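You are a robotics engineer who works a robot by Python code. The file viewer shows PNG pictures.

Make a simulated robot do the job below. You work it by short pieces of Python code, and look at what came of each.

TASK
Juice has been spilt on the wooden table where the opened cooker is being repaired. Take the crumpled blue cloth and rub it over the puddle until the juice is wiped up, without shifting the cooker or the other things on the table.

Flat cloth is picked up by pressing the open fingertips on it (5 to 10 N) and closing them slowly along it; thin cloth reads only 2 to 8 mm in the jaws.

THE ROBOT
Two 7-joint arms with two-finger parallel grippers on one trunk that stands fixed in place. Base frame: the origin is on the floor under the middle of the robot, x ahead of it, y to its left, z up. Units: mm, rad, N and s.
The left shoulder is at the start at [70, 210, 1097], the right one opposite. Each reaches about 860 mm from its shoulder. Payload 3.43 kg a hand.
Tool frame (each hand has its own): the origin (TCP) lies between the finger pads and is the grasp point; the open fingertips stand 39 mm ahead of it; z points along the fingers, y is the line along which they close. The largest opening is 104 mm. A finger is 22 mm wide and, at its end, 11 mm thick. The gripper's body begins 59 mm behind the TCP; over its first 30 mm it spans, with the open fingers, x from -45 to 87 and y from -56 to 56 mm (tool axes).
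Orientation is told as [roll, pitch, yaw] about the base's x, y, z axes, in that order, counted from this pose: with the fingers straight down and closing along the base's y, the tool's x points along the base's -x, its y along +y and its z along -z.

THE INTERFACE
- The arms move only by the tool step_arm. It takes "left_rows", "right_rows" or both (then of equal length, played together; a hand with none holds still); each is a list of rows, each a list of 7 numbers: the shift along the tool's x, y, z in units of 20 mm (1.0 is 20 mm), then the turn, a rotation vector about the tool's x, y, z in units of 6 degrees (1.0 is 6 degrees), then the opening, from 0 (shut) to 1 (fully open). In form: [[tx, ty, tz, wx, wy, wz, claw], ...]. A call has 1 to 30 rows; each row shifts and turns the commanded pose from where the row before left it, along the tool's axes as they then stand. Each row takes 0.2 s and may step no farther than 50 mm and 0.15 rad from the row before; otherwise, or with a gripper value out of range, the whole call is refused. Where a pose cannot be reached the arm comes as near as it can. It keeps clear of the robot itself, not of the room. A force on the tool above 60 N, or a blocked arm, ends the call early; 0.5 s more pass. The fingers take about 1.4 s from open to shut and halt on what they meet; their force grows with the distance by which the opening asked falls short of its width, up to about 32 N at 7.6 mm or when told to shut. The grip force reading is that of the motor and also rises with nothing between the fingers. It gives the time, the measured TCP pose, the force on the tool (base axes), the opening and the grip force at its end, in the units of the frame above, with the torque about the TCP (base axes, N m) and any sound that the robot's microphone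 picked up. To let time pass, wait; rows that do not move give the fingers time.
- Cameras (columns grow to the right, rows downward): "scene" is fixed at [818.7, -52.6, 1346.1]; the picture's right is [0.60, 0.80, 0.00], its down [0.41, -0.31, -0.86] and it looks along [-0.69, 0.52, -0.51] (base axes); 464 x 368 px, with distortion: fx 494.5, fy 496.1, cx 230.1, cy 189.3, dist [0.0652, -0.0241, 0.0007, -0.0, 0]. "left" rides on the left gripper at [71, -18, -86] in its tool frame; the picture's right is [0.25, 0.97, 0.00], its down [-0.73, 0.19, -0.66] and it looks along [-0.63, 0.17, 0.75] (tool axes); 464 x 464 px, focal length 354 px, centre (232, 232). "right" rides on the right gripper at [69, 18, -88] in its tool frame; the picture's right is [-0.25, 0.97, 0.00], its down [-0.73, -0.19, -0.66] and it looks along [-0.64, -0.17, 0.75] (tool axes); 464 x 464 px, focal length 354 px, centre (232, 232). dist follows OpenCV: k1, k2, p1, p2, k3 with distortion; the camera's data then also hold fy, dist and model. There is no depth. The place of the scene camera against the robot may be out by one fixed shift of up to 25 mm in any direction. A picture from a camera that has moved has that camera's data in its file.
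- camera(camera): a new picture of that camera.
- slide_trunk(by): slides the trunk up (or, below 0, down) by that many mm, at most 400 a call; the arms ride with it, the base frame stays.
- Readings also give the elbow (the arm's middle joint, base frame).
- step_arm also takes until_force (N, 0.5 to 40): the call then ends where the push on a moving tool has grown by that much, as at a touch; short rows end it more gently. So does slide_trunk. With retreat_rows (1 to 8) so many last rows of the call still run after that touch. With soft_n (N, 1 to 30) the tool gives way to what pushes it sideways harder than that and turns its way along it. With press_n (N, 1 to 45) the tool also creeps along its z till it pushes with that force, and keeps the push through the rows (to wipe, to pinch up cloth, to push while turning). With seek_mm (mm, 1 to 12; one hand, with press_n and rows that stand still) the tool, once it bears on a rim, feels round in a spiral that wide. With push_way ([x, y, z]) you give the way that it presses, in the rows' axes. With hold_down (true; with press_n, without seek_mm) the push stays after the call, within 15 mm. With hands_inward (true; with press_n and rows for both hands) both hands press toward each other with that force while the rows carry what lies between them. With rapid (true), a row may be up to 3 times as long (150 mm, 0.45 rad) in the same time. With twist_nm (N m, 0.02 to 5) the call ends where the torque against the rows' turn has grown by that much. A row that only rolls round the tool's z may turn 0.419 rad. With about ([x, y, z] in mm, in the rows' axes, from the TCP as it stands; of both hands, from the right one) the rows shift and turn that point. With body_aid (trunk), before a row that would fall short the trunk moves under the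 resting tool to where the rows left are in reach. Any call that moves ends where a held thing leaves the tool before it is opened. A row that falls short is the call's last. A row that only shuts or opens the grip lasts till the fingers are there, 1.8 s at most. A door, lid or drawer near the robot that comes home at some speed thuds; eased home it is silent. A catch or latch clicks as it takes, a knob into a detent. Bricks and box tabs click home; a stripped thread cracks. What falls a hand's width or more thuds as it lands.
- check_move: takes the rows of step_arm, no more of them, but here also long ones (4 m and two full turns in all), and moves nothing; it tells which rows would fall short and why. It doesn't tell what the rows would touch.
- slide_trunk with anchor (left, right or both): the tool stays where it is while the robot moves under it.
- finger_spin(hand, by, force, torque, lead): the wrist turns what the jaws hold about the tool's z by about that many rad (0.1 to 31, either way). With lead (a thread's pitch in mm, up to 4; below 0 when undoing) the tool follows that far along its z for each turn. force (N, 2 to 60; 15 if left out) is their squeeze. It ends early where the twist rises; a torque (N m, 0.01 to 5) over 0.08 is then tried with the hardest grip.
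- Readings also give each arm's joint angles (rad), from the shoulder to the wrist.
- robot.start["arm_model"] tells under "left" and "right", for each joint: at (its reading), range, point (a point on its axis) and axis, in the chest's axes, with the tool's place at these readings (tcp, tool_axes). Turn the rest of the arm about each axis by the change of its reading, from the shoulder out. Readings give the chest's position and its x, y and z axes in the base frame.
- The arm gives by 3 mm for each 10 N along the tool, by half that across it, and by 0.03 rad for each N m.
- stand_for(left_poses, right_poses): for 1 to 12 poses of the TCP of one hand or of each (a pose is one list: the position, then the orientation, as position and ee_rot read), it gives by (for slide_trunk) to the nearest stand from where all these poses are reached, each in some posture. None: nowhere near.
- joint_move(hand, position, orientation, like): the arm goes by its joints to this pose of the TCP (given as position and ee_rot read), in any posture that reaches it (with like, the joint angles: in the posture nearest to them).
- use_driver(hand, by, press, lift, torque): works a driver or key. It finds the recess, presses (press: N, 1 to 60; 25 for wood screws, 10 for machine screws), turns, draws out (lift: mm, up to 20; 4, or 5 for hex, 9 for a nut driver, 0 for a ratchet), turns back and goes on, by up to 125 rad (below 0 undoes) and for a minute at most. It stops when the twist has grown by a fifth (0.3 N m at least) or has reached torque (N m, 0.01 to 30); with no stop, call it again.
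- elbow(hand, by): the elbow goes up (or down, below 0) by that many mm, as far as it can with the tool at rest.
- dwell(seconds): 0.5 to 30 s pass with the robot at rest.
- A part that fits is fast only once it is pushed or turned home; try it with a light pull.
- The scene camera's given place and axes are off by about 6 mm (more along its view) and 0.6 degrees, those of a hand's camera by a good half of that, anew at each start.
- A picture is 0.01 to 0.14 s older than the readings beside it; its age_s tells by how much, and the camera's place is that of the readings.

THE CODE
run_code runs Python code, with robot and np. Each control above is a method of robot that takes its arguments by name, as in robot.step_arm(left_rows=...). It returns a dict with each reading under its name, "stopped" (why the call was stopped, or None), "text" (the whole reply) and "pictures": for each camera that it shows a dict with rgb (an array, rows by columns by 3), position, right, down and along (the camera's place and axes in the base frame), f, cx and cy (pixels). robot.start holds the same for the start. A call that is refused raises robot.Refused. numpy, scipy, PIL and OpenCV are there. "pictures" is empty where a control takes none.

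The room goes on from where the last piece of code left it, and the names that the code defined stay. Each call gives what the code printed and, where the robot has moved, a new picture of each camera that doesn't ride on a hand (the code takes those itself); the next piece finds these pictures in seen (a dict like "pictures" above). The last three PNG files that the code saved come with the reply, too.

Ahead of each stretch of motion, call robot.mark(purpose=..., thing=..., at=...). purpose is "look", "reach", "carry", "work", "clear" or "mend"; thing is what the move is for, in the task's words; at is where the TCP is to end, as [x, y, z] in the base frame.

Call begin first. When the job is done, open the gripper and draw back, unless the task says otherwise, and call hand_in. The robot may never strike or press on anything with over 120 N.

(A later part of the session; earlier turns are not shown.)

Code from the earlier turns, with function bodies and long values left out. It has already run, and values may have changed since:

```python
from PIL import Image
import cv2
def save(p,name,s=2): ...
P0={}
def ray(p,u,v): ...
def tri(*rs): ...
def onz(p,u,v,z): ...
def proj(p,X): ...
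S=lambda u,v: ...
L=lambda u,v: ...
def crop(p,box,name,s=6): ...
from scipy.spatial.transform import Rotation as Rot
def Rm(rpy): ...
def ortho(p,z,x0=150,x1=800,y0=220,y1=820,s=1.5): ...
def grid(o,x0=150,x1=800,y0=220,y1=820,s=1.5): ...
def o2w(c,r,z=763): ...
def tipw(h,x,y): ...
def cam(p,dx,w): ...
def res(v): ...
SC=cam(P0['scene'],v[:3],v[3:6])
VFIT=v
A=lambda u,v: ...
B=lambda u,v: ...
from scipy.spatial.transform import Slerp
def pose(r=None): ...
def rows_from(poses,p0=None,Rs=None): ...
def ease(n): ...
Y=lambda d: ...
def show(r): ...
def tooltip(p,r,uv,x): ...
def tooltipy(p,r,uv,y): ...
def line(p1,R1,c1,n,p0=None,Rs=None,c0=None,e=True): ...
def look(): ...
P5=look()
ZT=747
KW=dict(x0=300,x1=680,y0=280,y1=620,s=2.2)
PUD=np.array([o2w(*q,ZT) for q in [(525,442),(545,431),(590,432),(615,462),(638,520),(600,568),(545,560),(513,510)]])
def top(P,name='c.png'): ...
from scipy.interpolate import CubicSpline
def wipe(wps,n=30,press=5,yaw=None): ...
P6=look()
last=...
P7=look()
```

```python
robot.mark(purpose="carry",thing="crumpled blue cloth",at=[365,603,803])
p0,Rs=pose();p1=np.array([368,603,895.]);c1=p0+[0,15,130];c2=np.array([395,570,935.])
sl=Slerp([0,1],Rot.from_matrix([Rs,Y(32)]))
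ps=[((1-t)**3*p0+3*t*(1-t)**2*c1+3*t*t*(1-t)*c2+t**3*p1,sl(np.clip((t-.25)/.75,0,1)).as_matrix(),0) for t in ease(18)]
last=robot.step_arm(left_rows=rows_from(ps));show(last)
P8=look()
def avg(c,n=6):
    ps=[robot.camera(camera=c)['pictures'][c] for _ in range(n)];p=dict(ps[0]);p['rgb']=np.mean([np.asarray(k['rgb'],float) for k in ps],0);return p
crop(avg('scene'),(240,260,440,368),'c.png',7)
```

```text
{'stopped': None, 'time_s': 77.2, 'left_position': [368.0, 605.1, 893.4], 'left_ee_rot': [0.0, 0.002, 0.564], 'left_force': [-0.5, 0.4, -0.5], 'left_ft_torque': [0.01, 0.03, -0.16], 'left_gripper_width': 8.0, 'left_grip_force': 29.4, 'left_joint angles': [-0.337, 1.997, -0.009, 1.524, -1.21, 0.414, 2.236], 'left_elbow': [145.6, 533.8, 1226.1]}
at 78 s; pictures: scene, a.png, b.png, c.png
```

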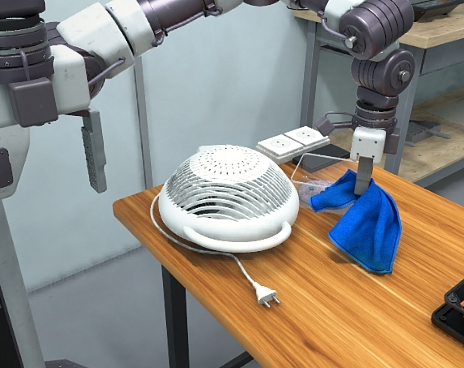

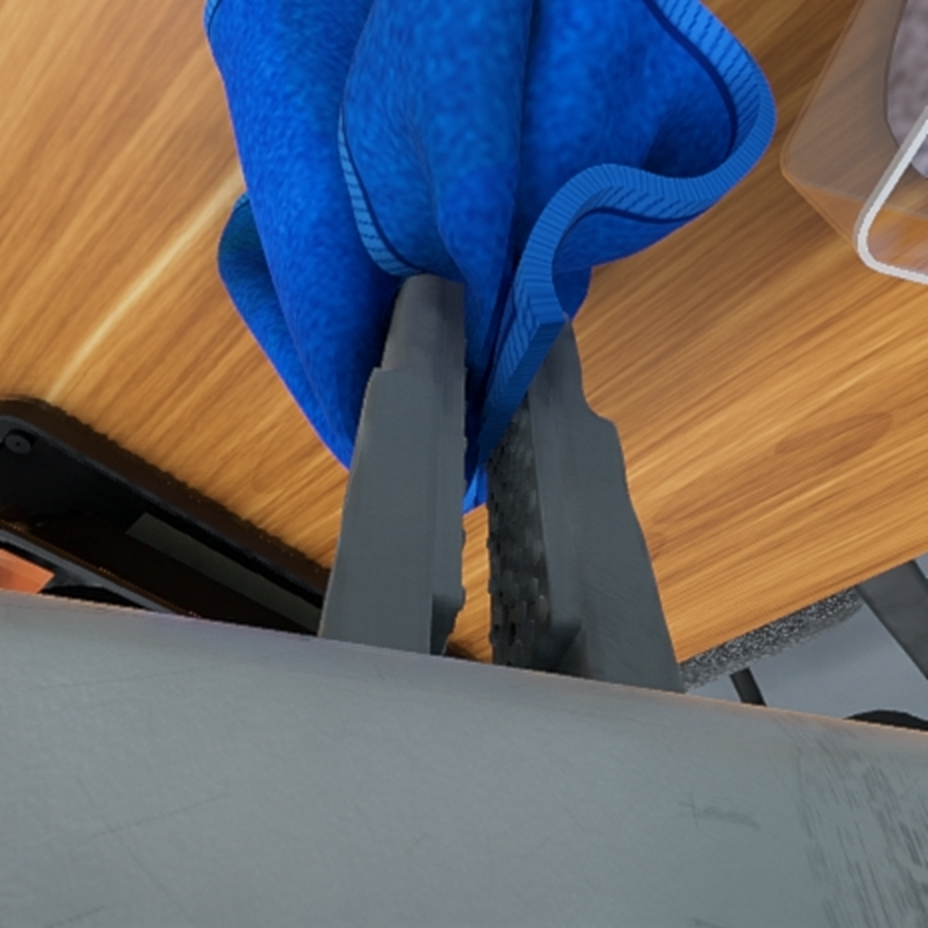

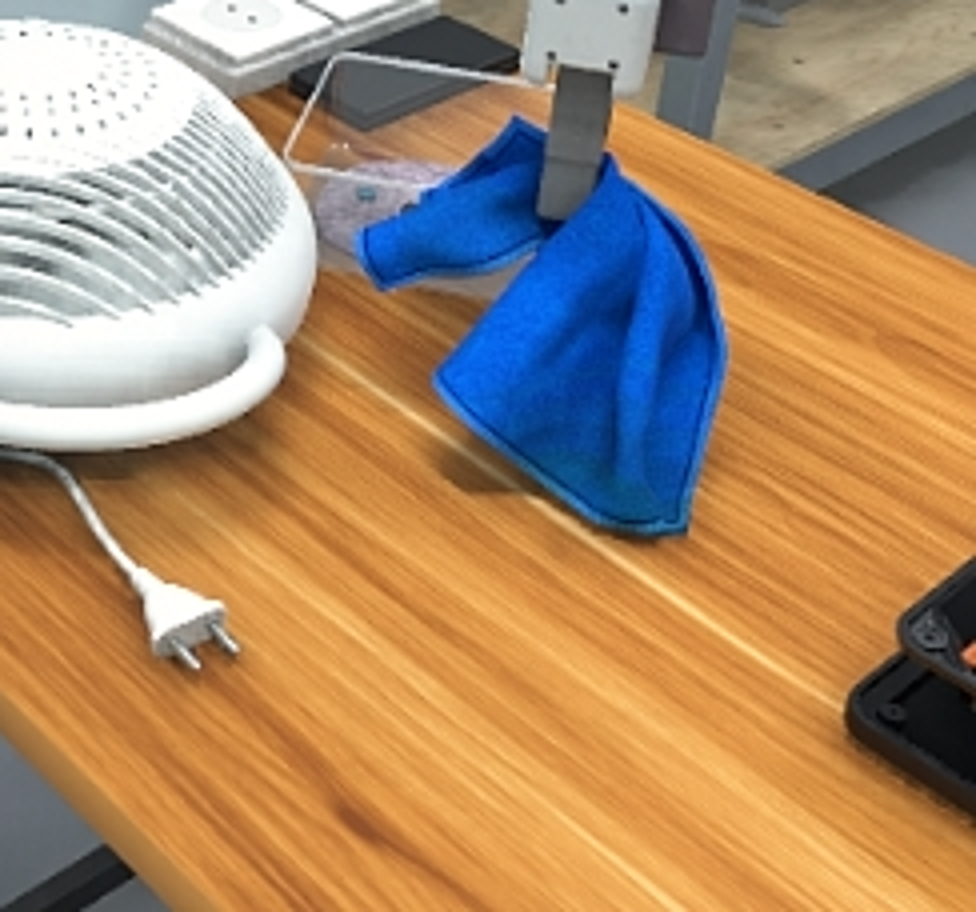

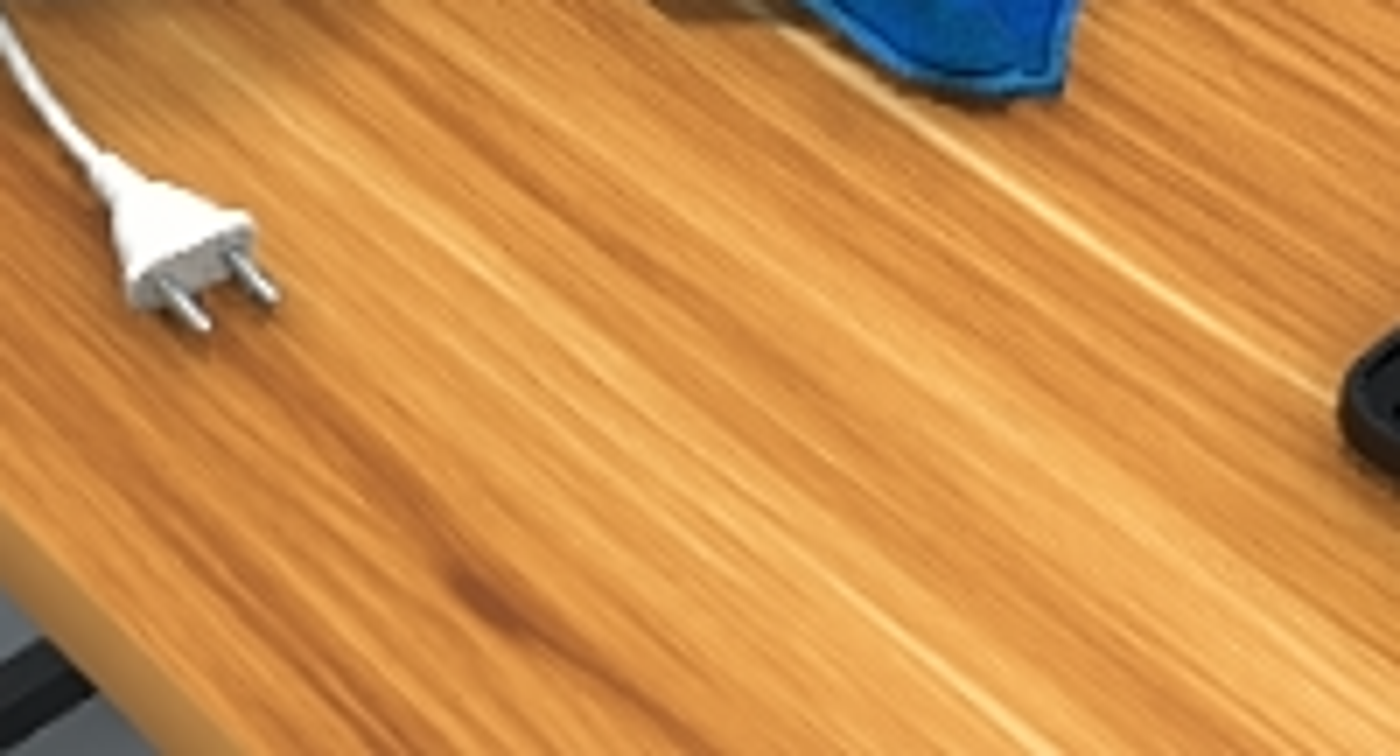

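```python
pa=avg('scene');a=np.asarray(P0['scene']['rgb'],float)/2+np.asarray(robot.start['pictures']['scene']['rgb'],float)/2;b=pa['rgb']
d=cv2.GaussianBlur(b-a,(0,0),.8)
Image.fromarray(np.clip(128+4*d,0,255).astype(np.uint8)[110:,100:]).resize((364*4,258*4),Image.BICUBIC).save('a.png')
```

```text
at 78 s; pictures: a.png
```

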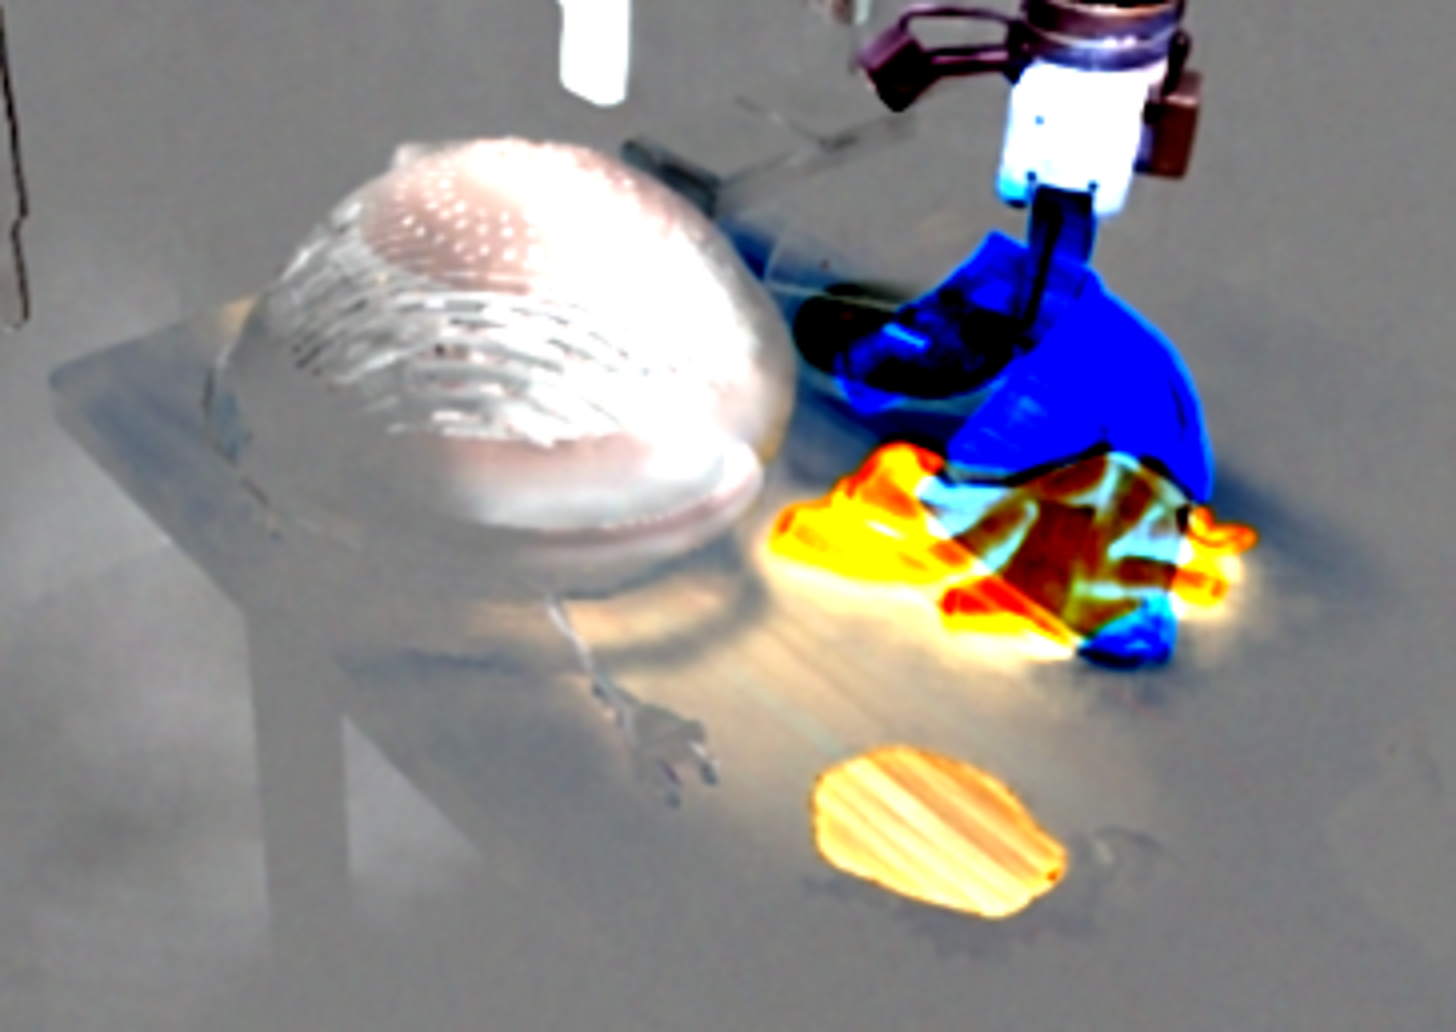

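```python
kw=dict(x0=380,x1=600,y0=330,y1=560,s=3)
q0=dict(SC);q0['rgb']=a;q1=dict(SC);q1['rgb']=b
o0=ortho(q0,746,**kw).astype(float);o1=ortho(q1,746,**kw).astype(float)
d=cv2.GaussianBlur(o1-o0,(0,0),3)
g=o1-cv2.blur(o1,(1,301),borderType=cv2.BORDER_REFLECT)
m=(o1.sum(2)>200).astype(float)[...,None]
g=(o1-(o1*m).sum(0)/m.sum(0))*m
g=cv2.GaussianBlur(g,(0,0),4)
out=np.hstack([grid(np.clip(128+12*d,0,255).astype(np.uint8),**kw),grid(np.clip(128+7*g,0,255).astype(np.uint8),**kw)])
Image.fromarray(out).save('a.png')
for x,y in [(522,497),(500,400),(505,410),(470,440),(540,450),(470,520)]:
    print(x,y,d[int((600-x)*3),int((560-y)*3)])
```

```text
522 497 [-1.4 -1.3 -0.5]
500 400 [-5.1 -4.4 -2.9]
505 410 [-4.3 -4.4 -2.5]
470 440 [43.1 32.2 10.5]
540 450 [-2.6 -3.  -1.5]
470 520 [5.7 3.6 1.8]
at 78 s; pictures: a.png
```

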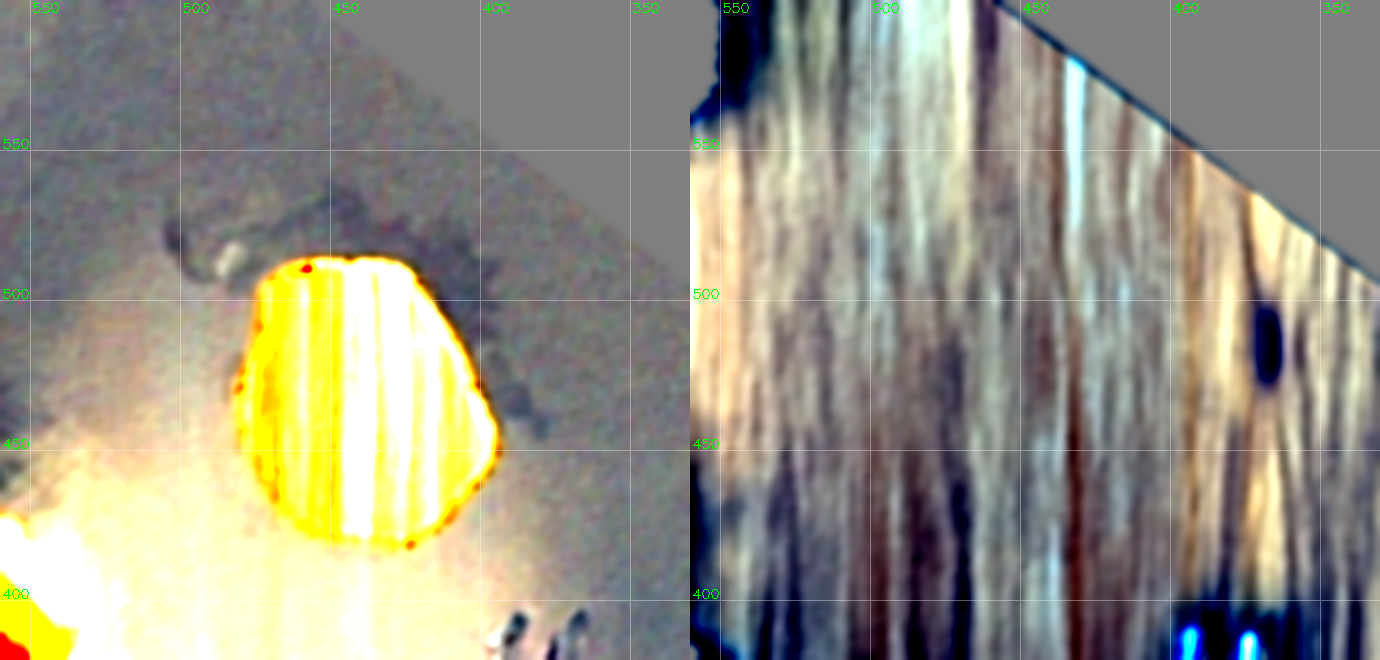

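```python
robot.mark(purpose="carry",thing="crumpled blue cloth",at=[358,606,794])
last=robot.step_arm(left_rows=rows_from(line((358,606,794),Y(35),0,11)));show(last)
P9=look()
```

```text
{'stopped': None, 'time_s': 80.7, 'left_position': [357.4, 605.8, 794.7], 'left_ee_rot': [-0.002, 0.001, 0.611], 'left_force': [0.3, -0.4, 1.0], 'left_ft_torque': [0.01, 0.0, -0.17], 'left_gripper_width': 8.0, 'left_grip_force': 28.9, 'left_joint angles': [-0.567, 1.873, 0.047, 1.529, -1.035, 0.272, 2.311], 'left_elbow': [151.6, 548.9, 1169.1]}
at 81 s; pictures: scene, a.png, b.png
```

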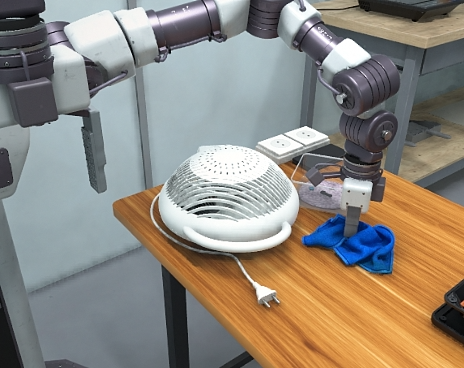

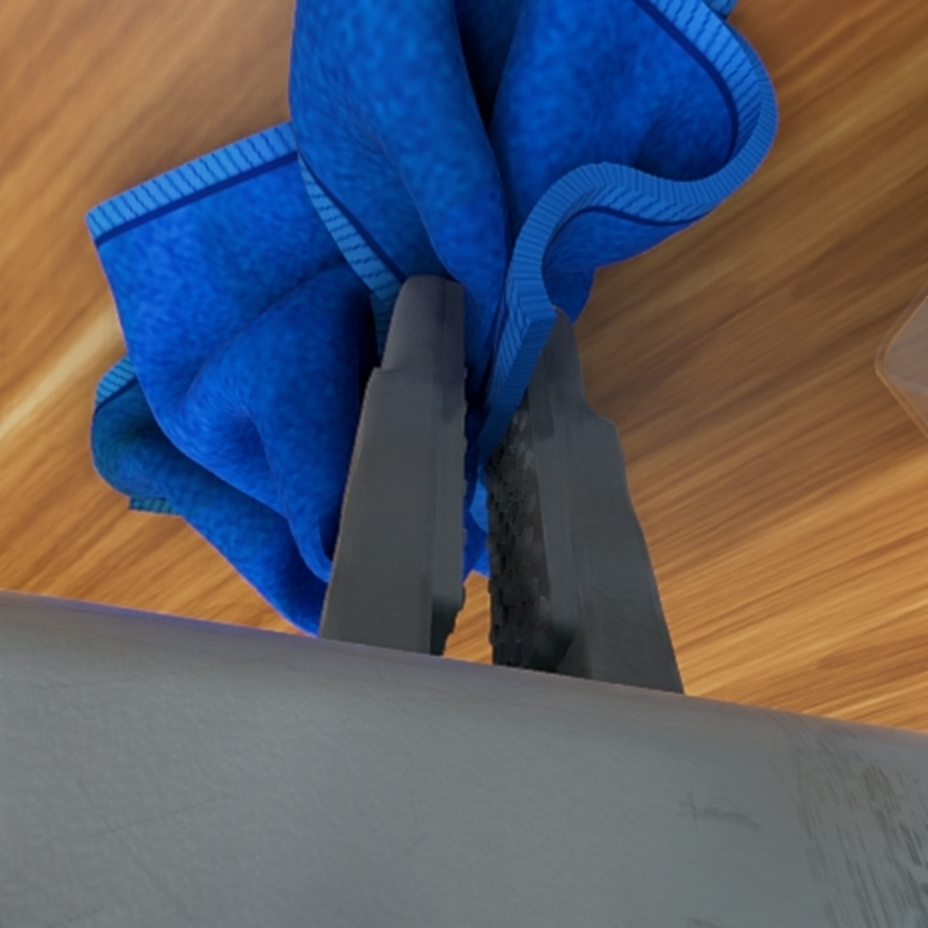

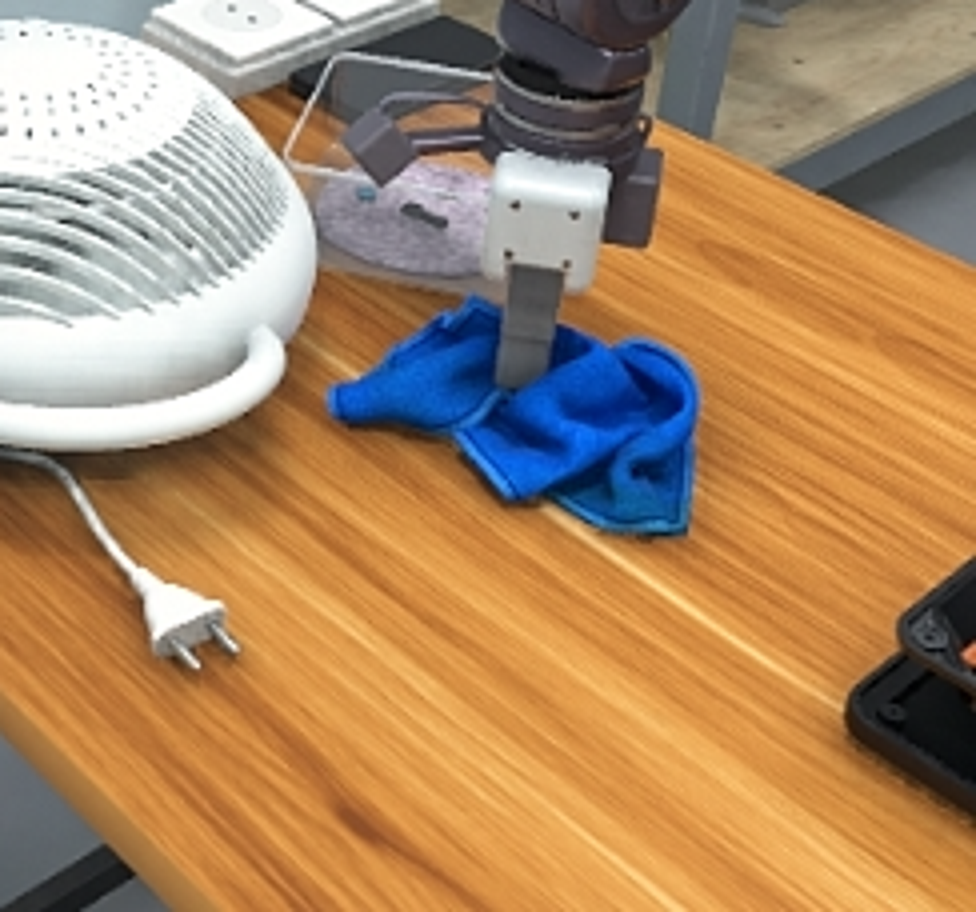

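```python
p1=np.array([365,480,1030.])
robot.mark(purpose="clear",thing="crumpled blue cloth",at=[365,480,1030])
p0,Rs=pose();c1=p0+[0,0,150];c2=np.array([360,590,1000.])
sl=Slerp([0,1],Rot.from_matrix([Rs,Y(0)]))
ps=[(p0,Rs,.45)]+[((1-t)**3*p0+3*t*(1-t)**2*c1+3*t*t*(1-t)*c2+t**3*p1,sl(np.clip((t-.25)/.75,0,1)).as_matrix(),.45+.55*float(np.clip((t-.08)/.7,0,1))) for t in ease(16)]
last=robot.step_arm(left_rows=rows_from(ps));show(last)
P10=look()
pl=avg('left');save(pl,'a.png')
kw=dict(x0=280,x1=900,y0=280,y1=750,s=1.5)
Image.fromarray(np.hstack([grid(ortho(p,746,**kw),**kw) for p in (P0['left'],pl)])).save('c.png')
```

```text
{'stopped': None, 'time_s': 85.3, 'left_position': [364.1, 479.5, 1028.2], 'left_ee_rot': [0.006, -0.007, -0.002], 'left_force': [-0.5, -0.8, -0.7], 'left_ft_torque': [0.01, -0.02, -0.02], 'left_gripper_width': 103.5, 'left_grip_force': 0.0, 'left_joint angles': [-0.075, 2.323, 0.007, 1.908, -1.183, 0.658, 2.077], 'left_elbow': [120.3, 470.5, 1336.3]}
at 85 s; pictures: scene, b.png, a.png, c.png
```

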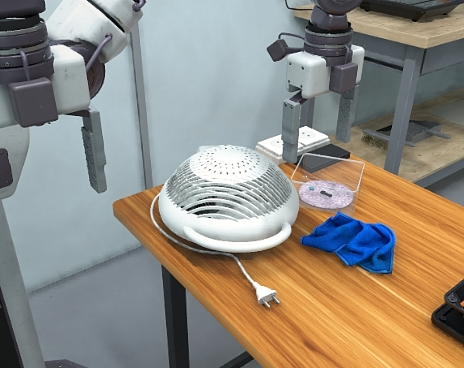

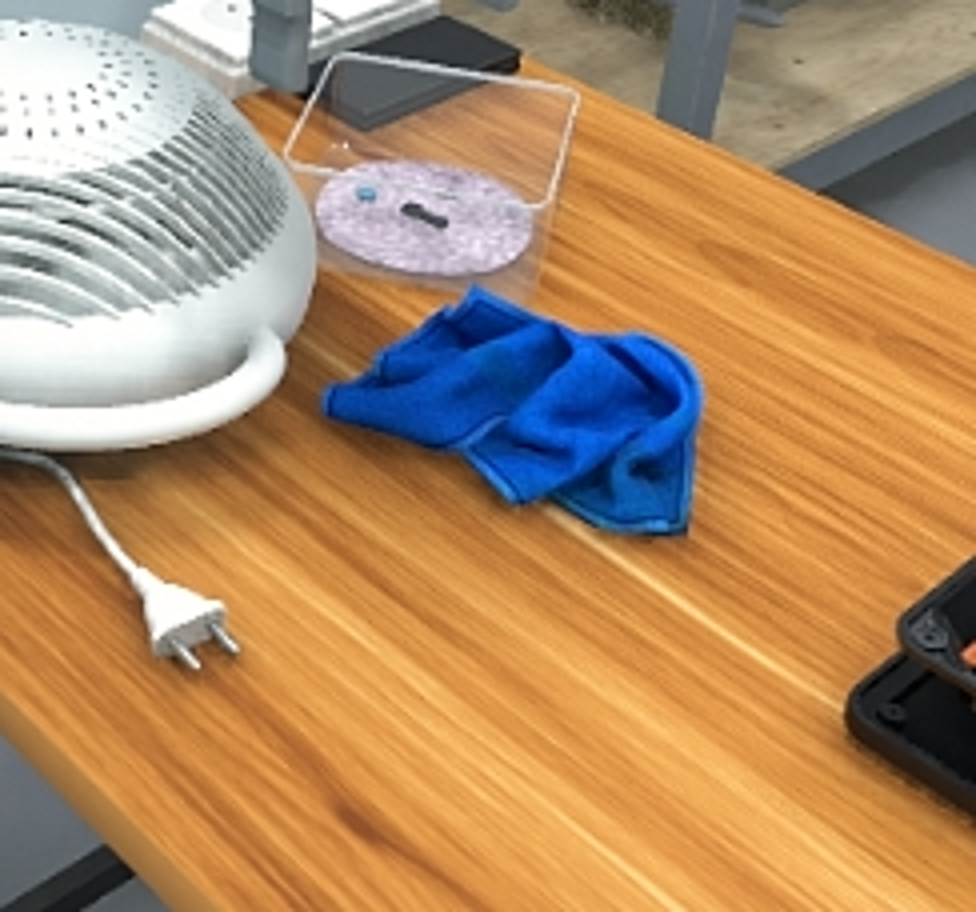

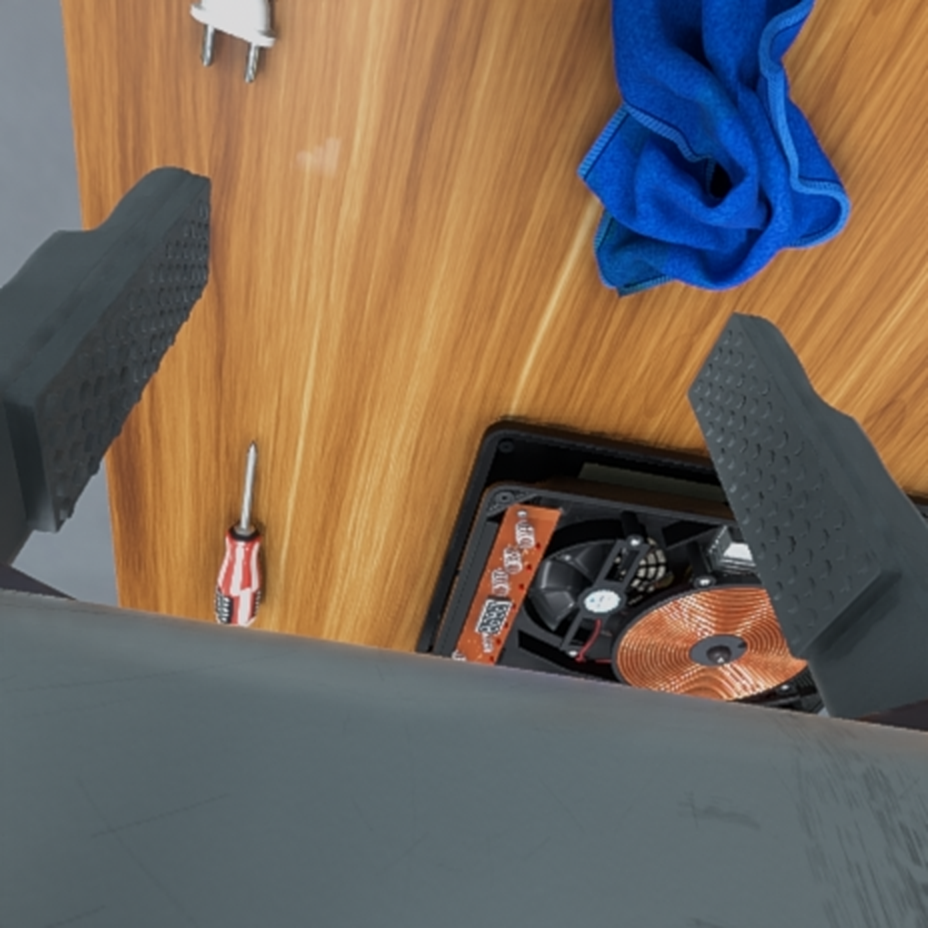

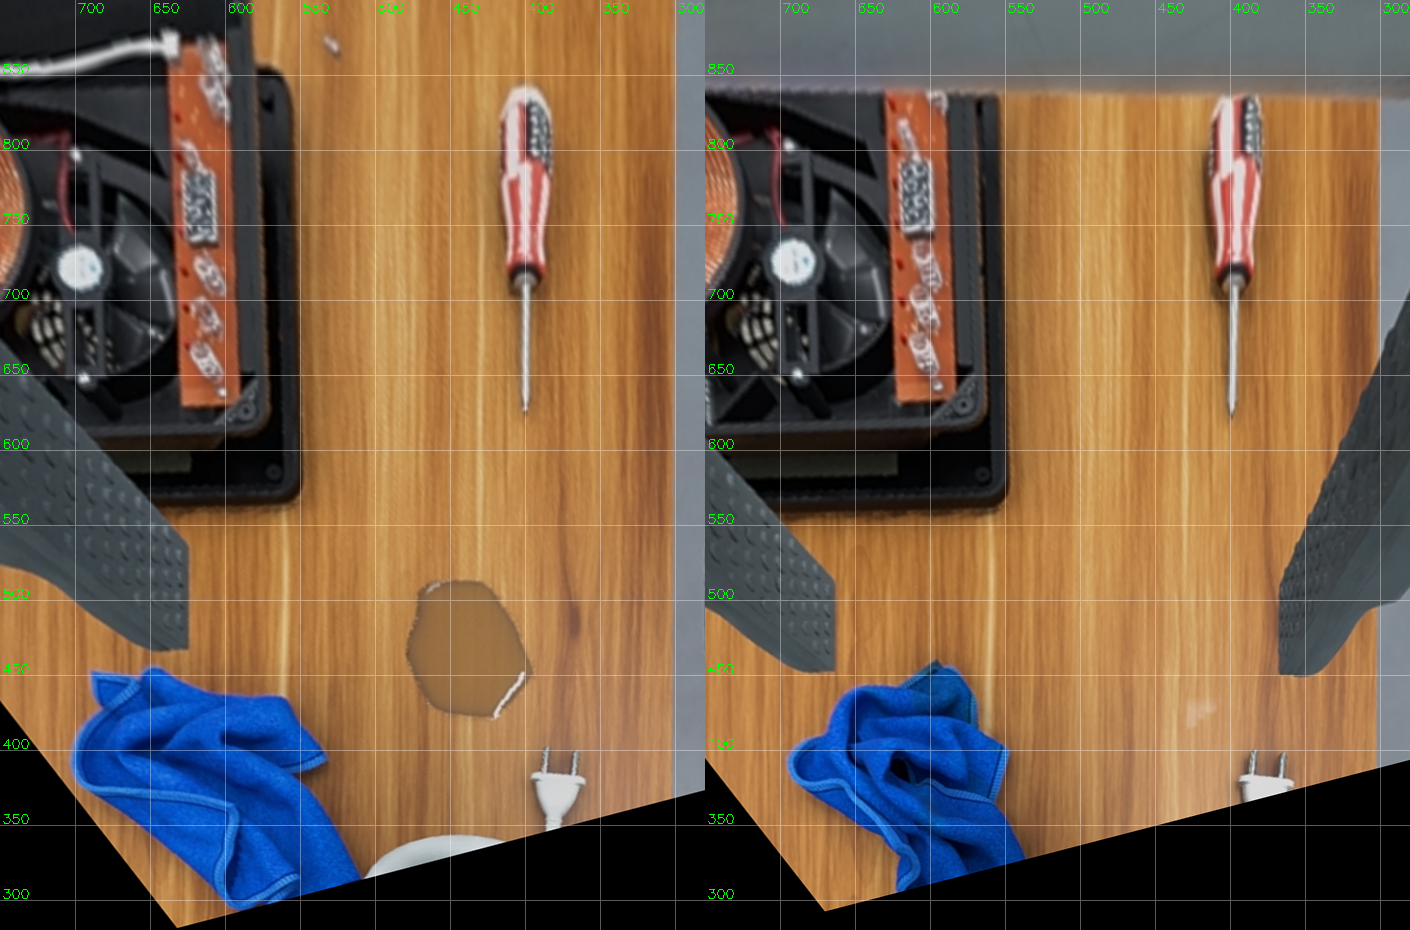

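```python
pl=avg('left',10);ps_=avg('scene',10)
crop(pl,(110,30,260,170),'a.png',7)
kw=dict(x0=380,x1=560,y0=350,y1=530,s=4)
q1=dict(SC);q1['rgb']=ps_['rgb']
o0=ortho(q0,746,**kw).astype(float);o1=ortho(q1,746,**kw).astype(float)
d=cv2.GaussianBlur(o1-o0,(0,0),3)
Image.fromarray(np.hstack([grid(o1.astype(np.uint8),**kw),grid(np.clip(100+3*d,0,255).astype(np.uint8),**kw)])).save('b.png')
```

```text
at 85 s; pictures: a.png, b.png
```

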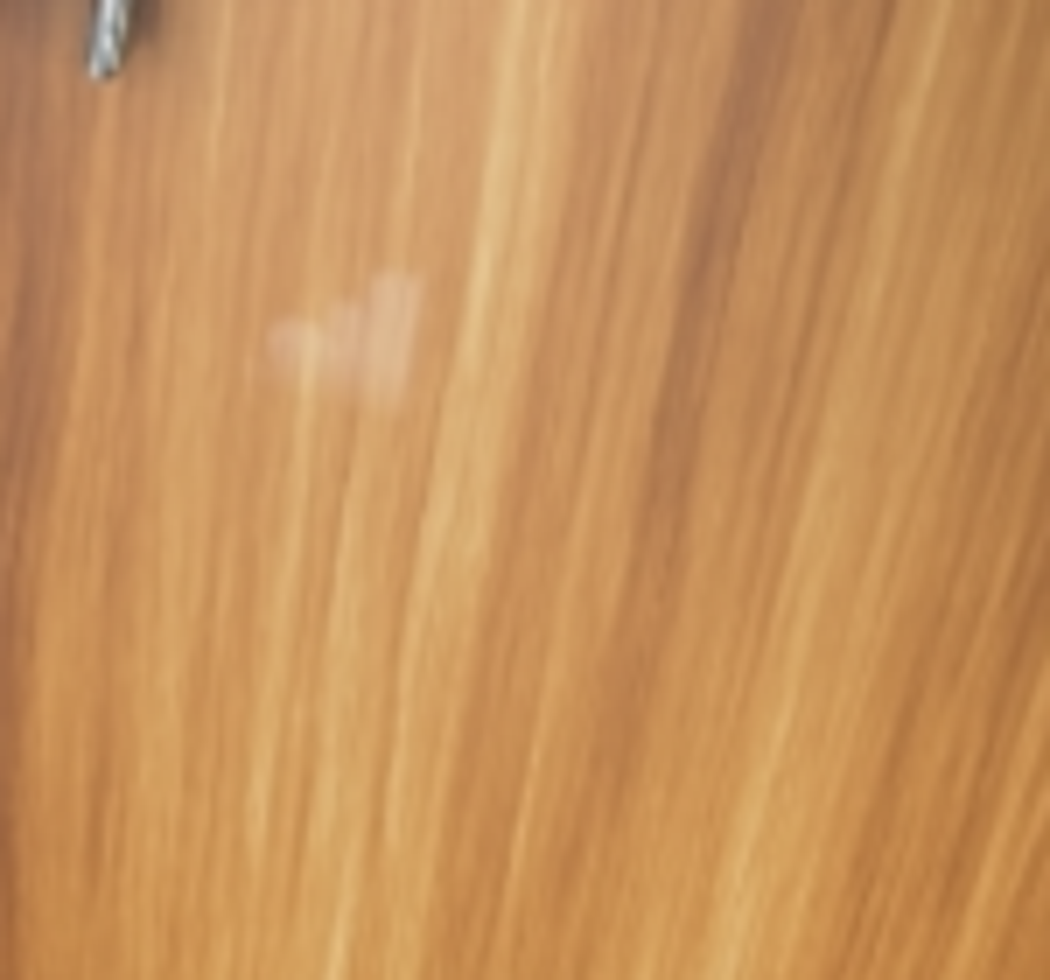

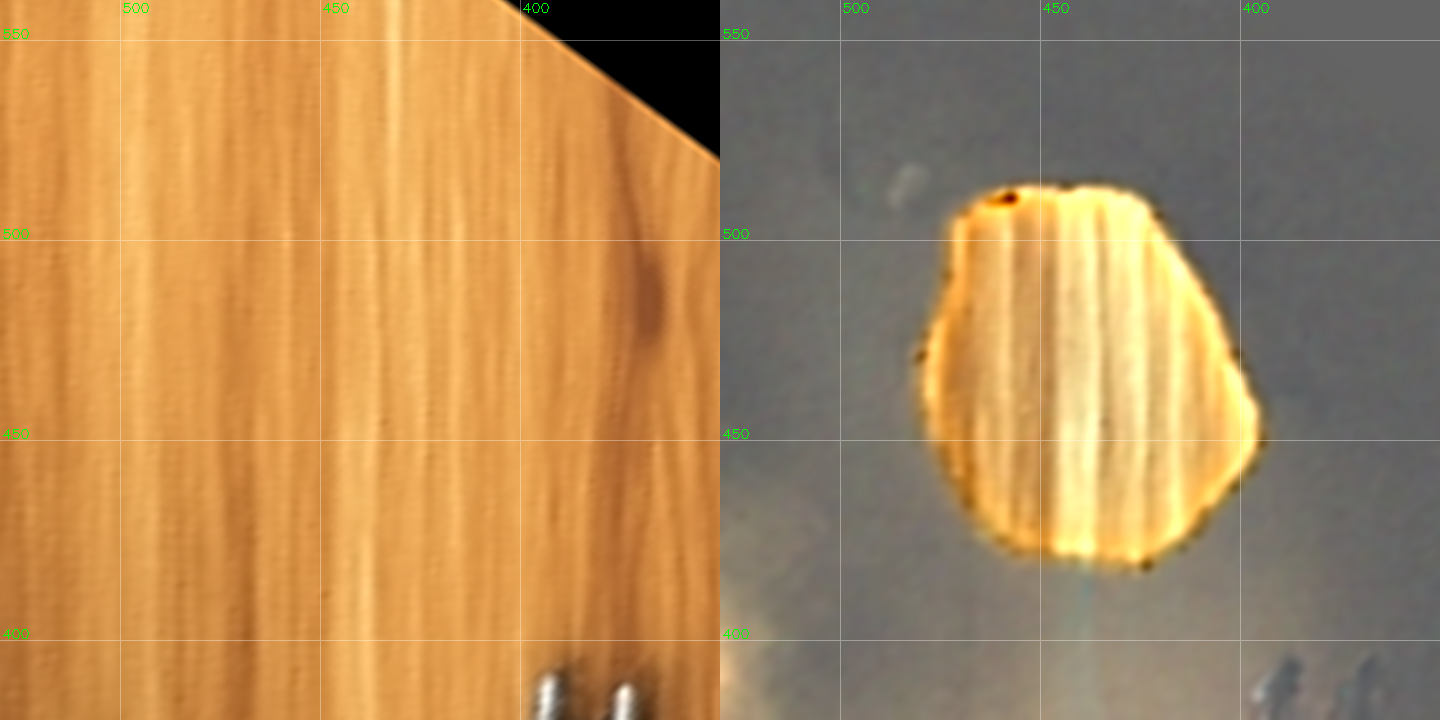

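Request:
hand_in()

```text
Handed in.
```

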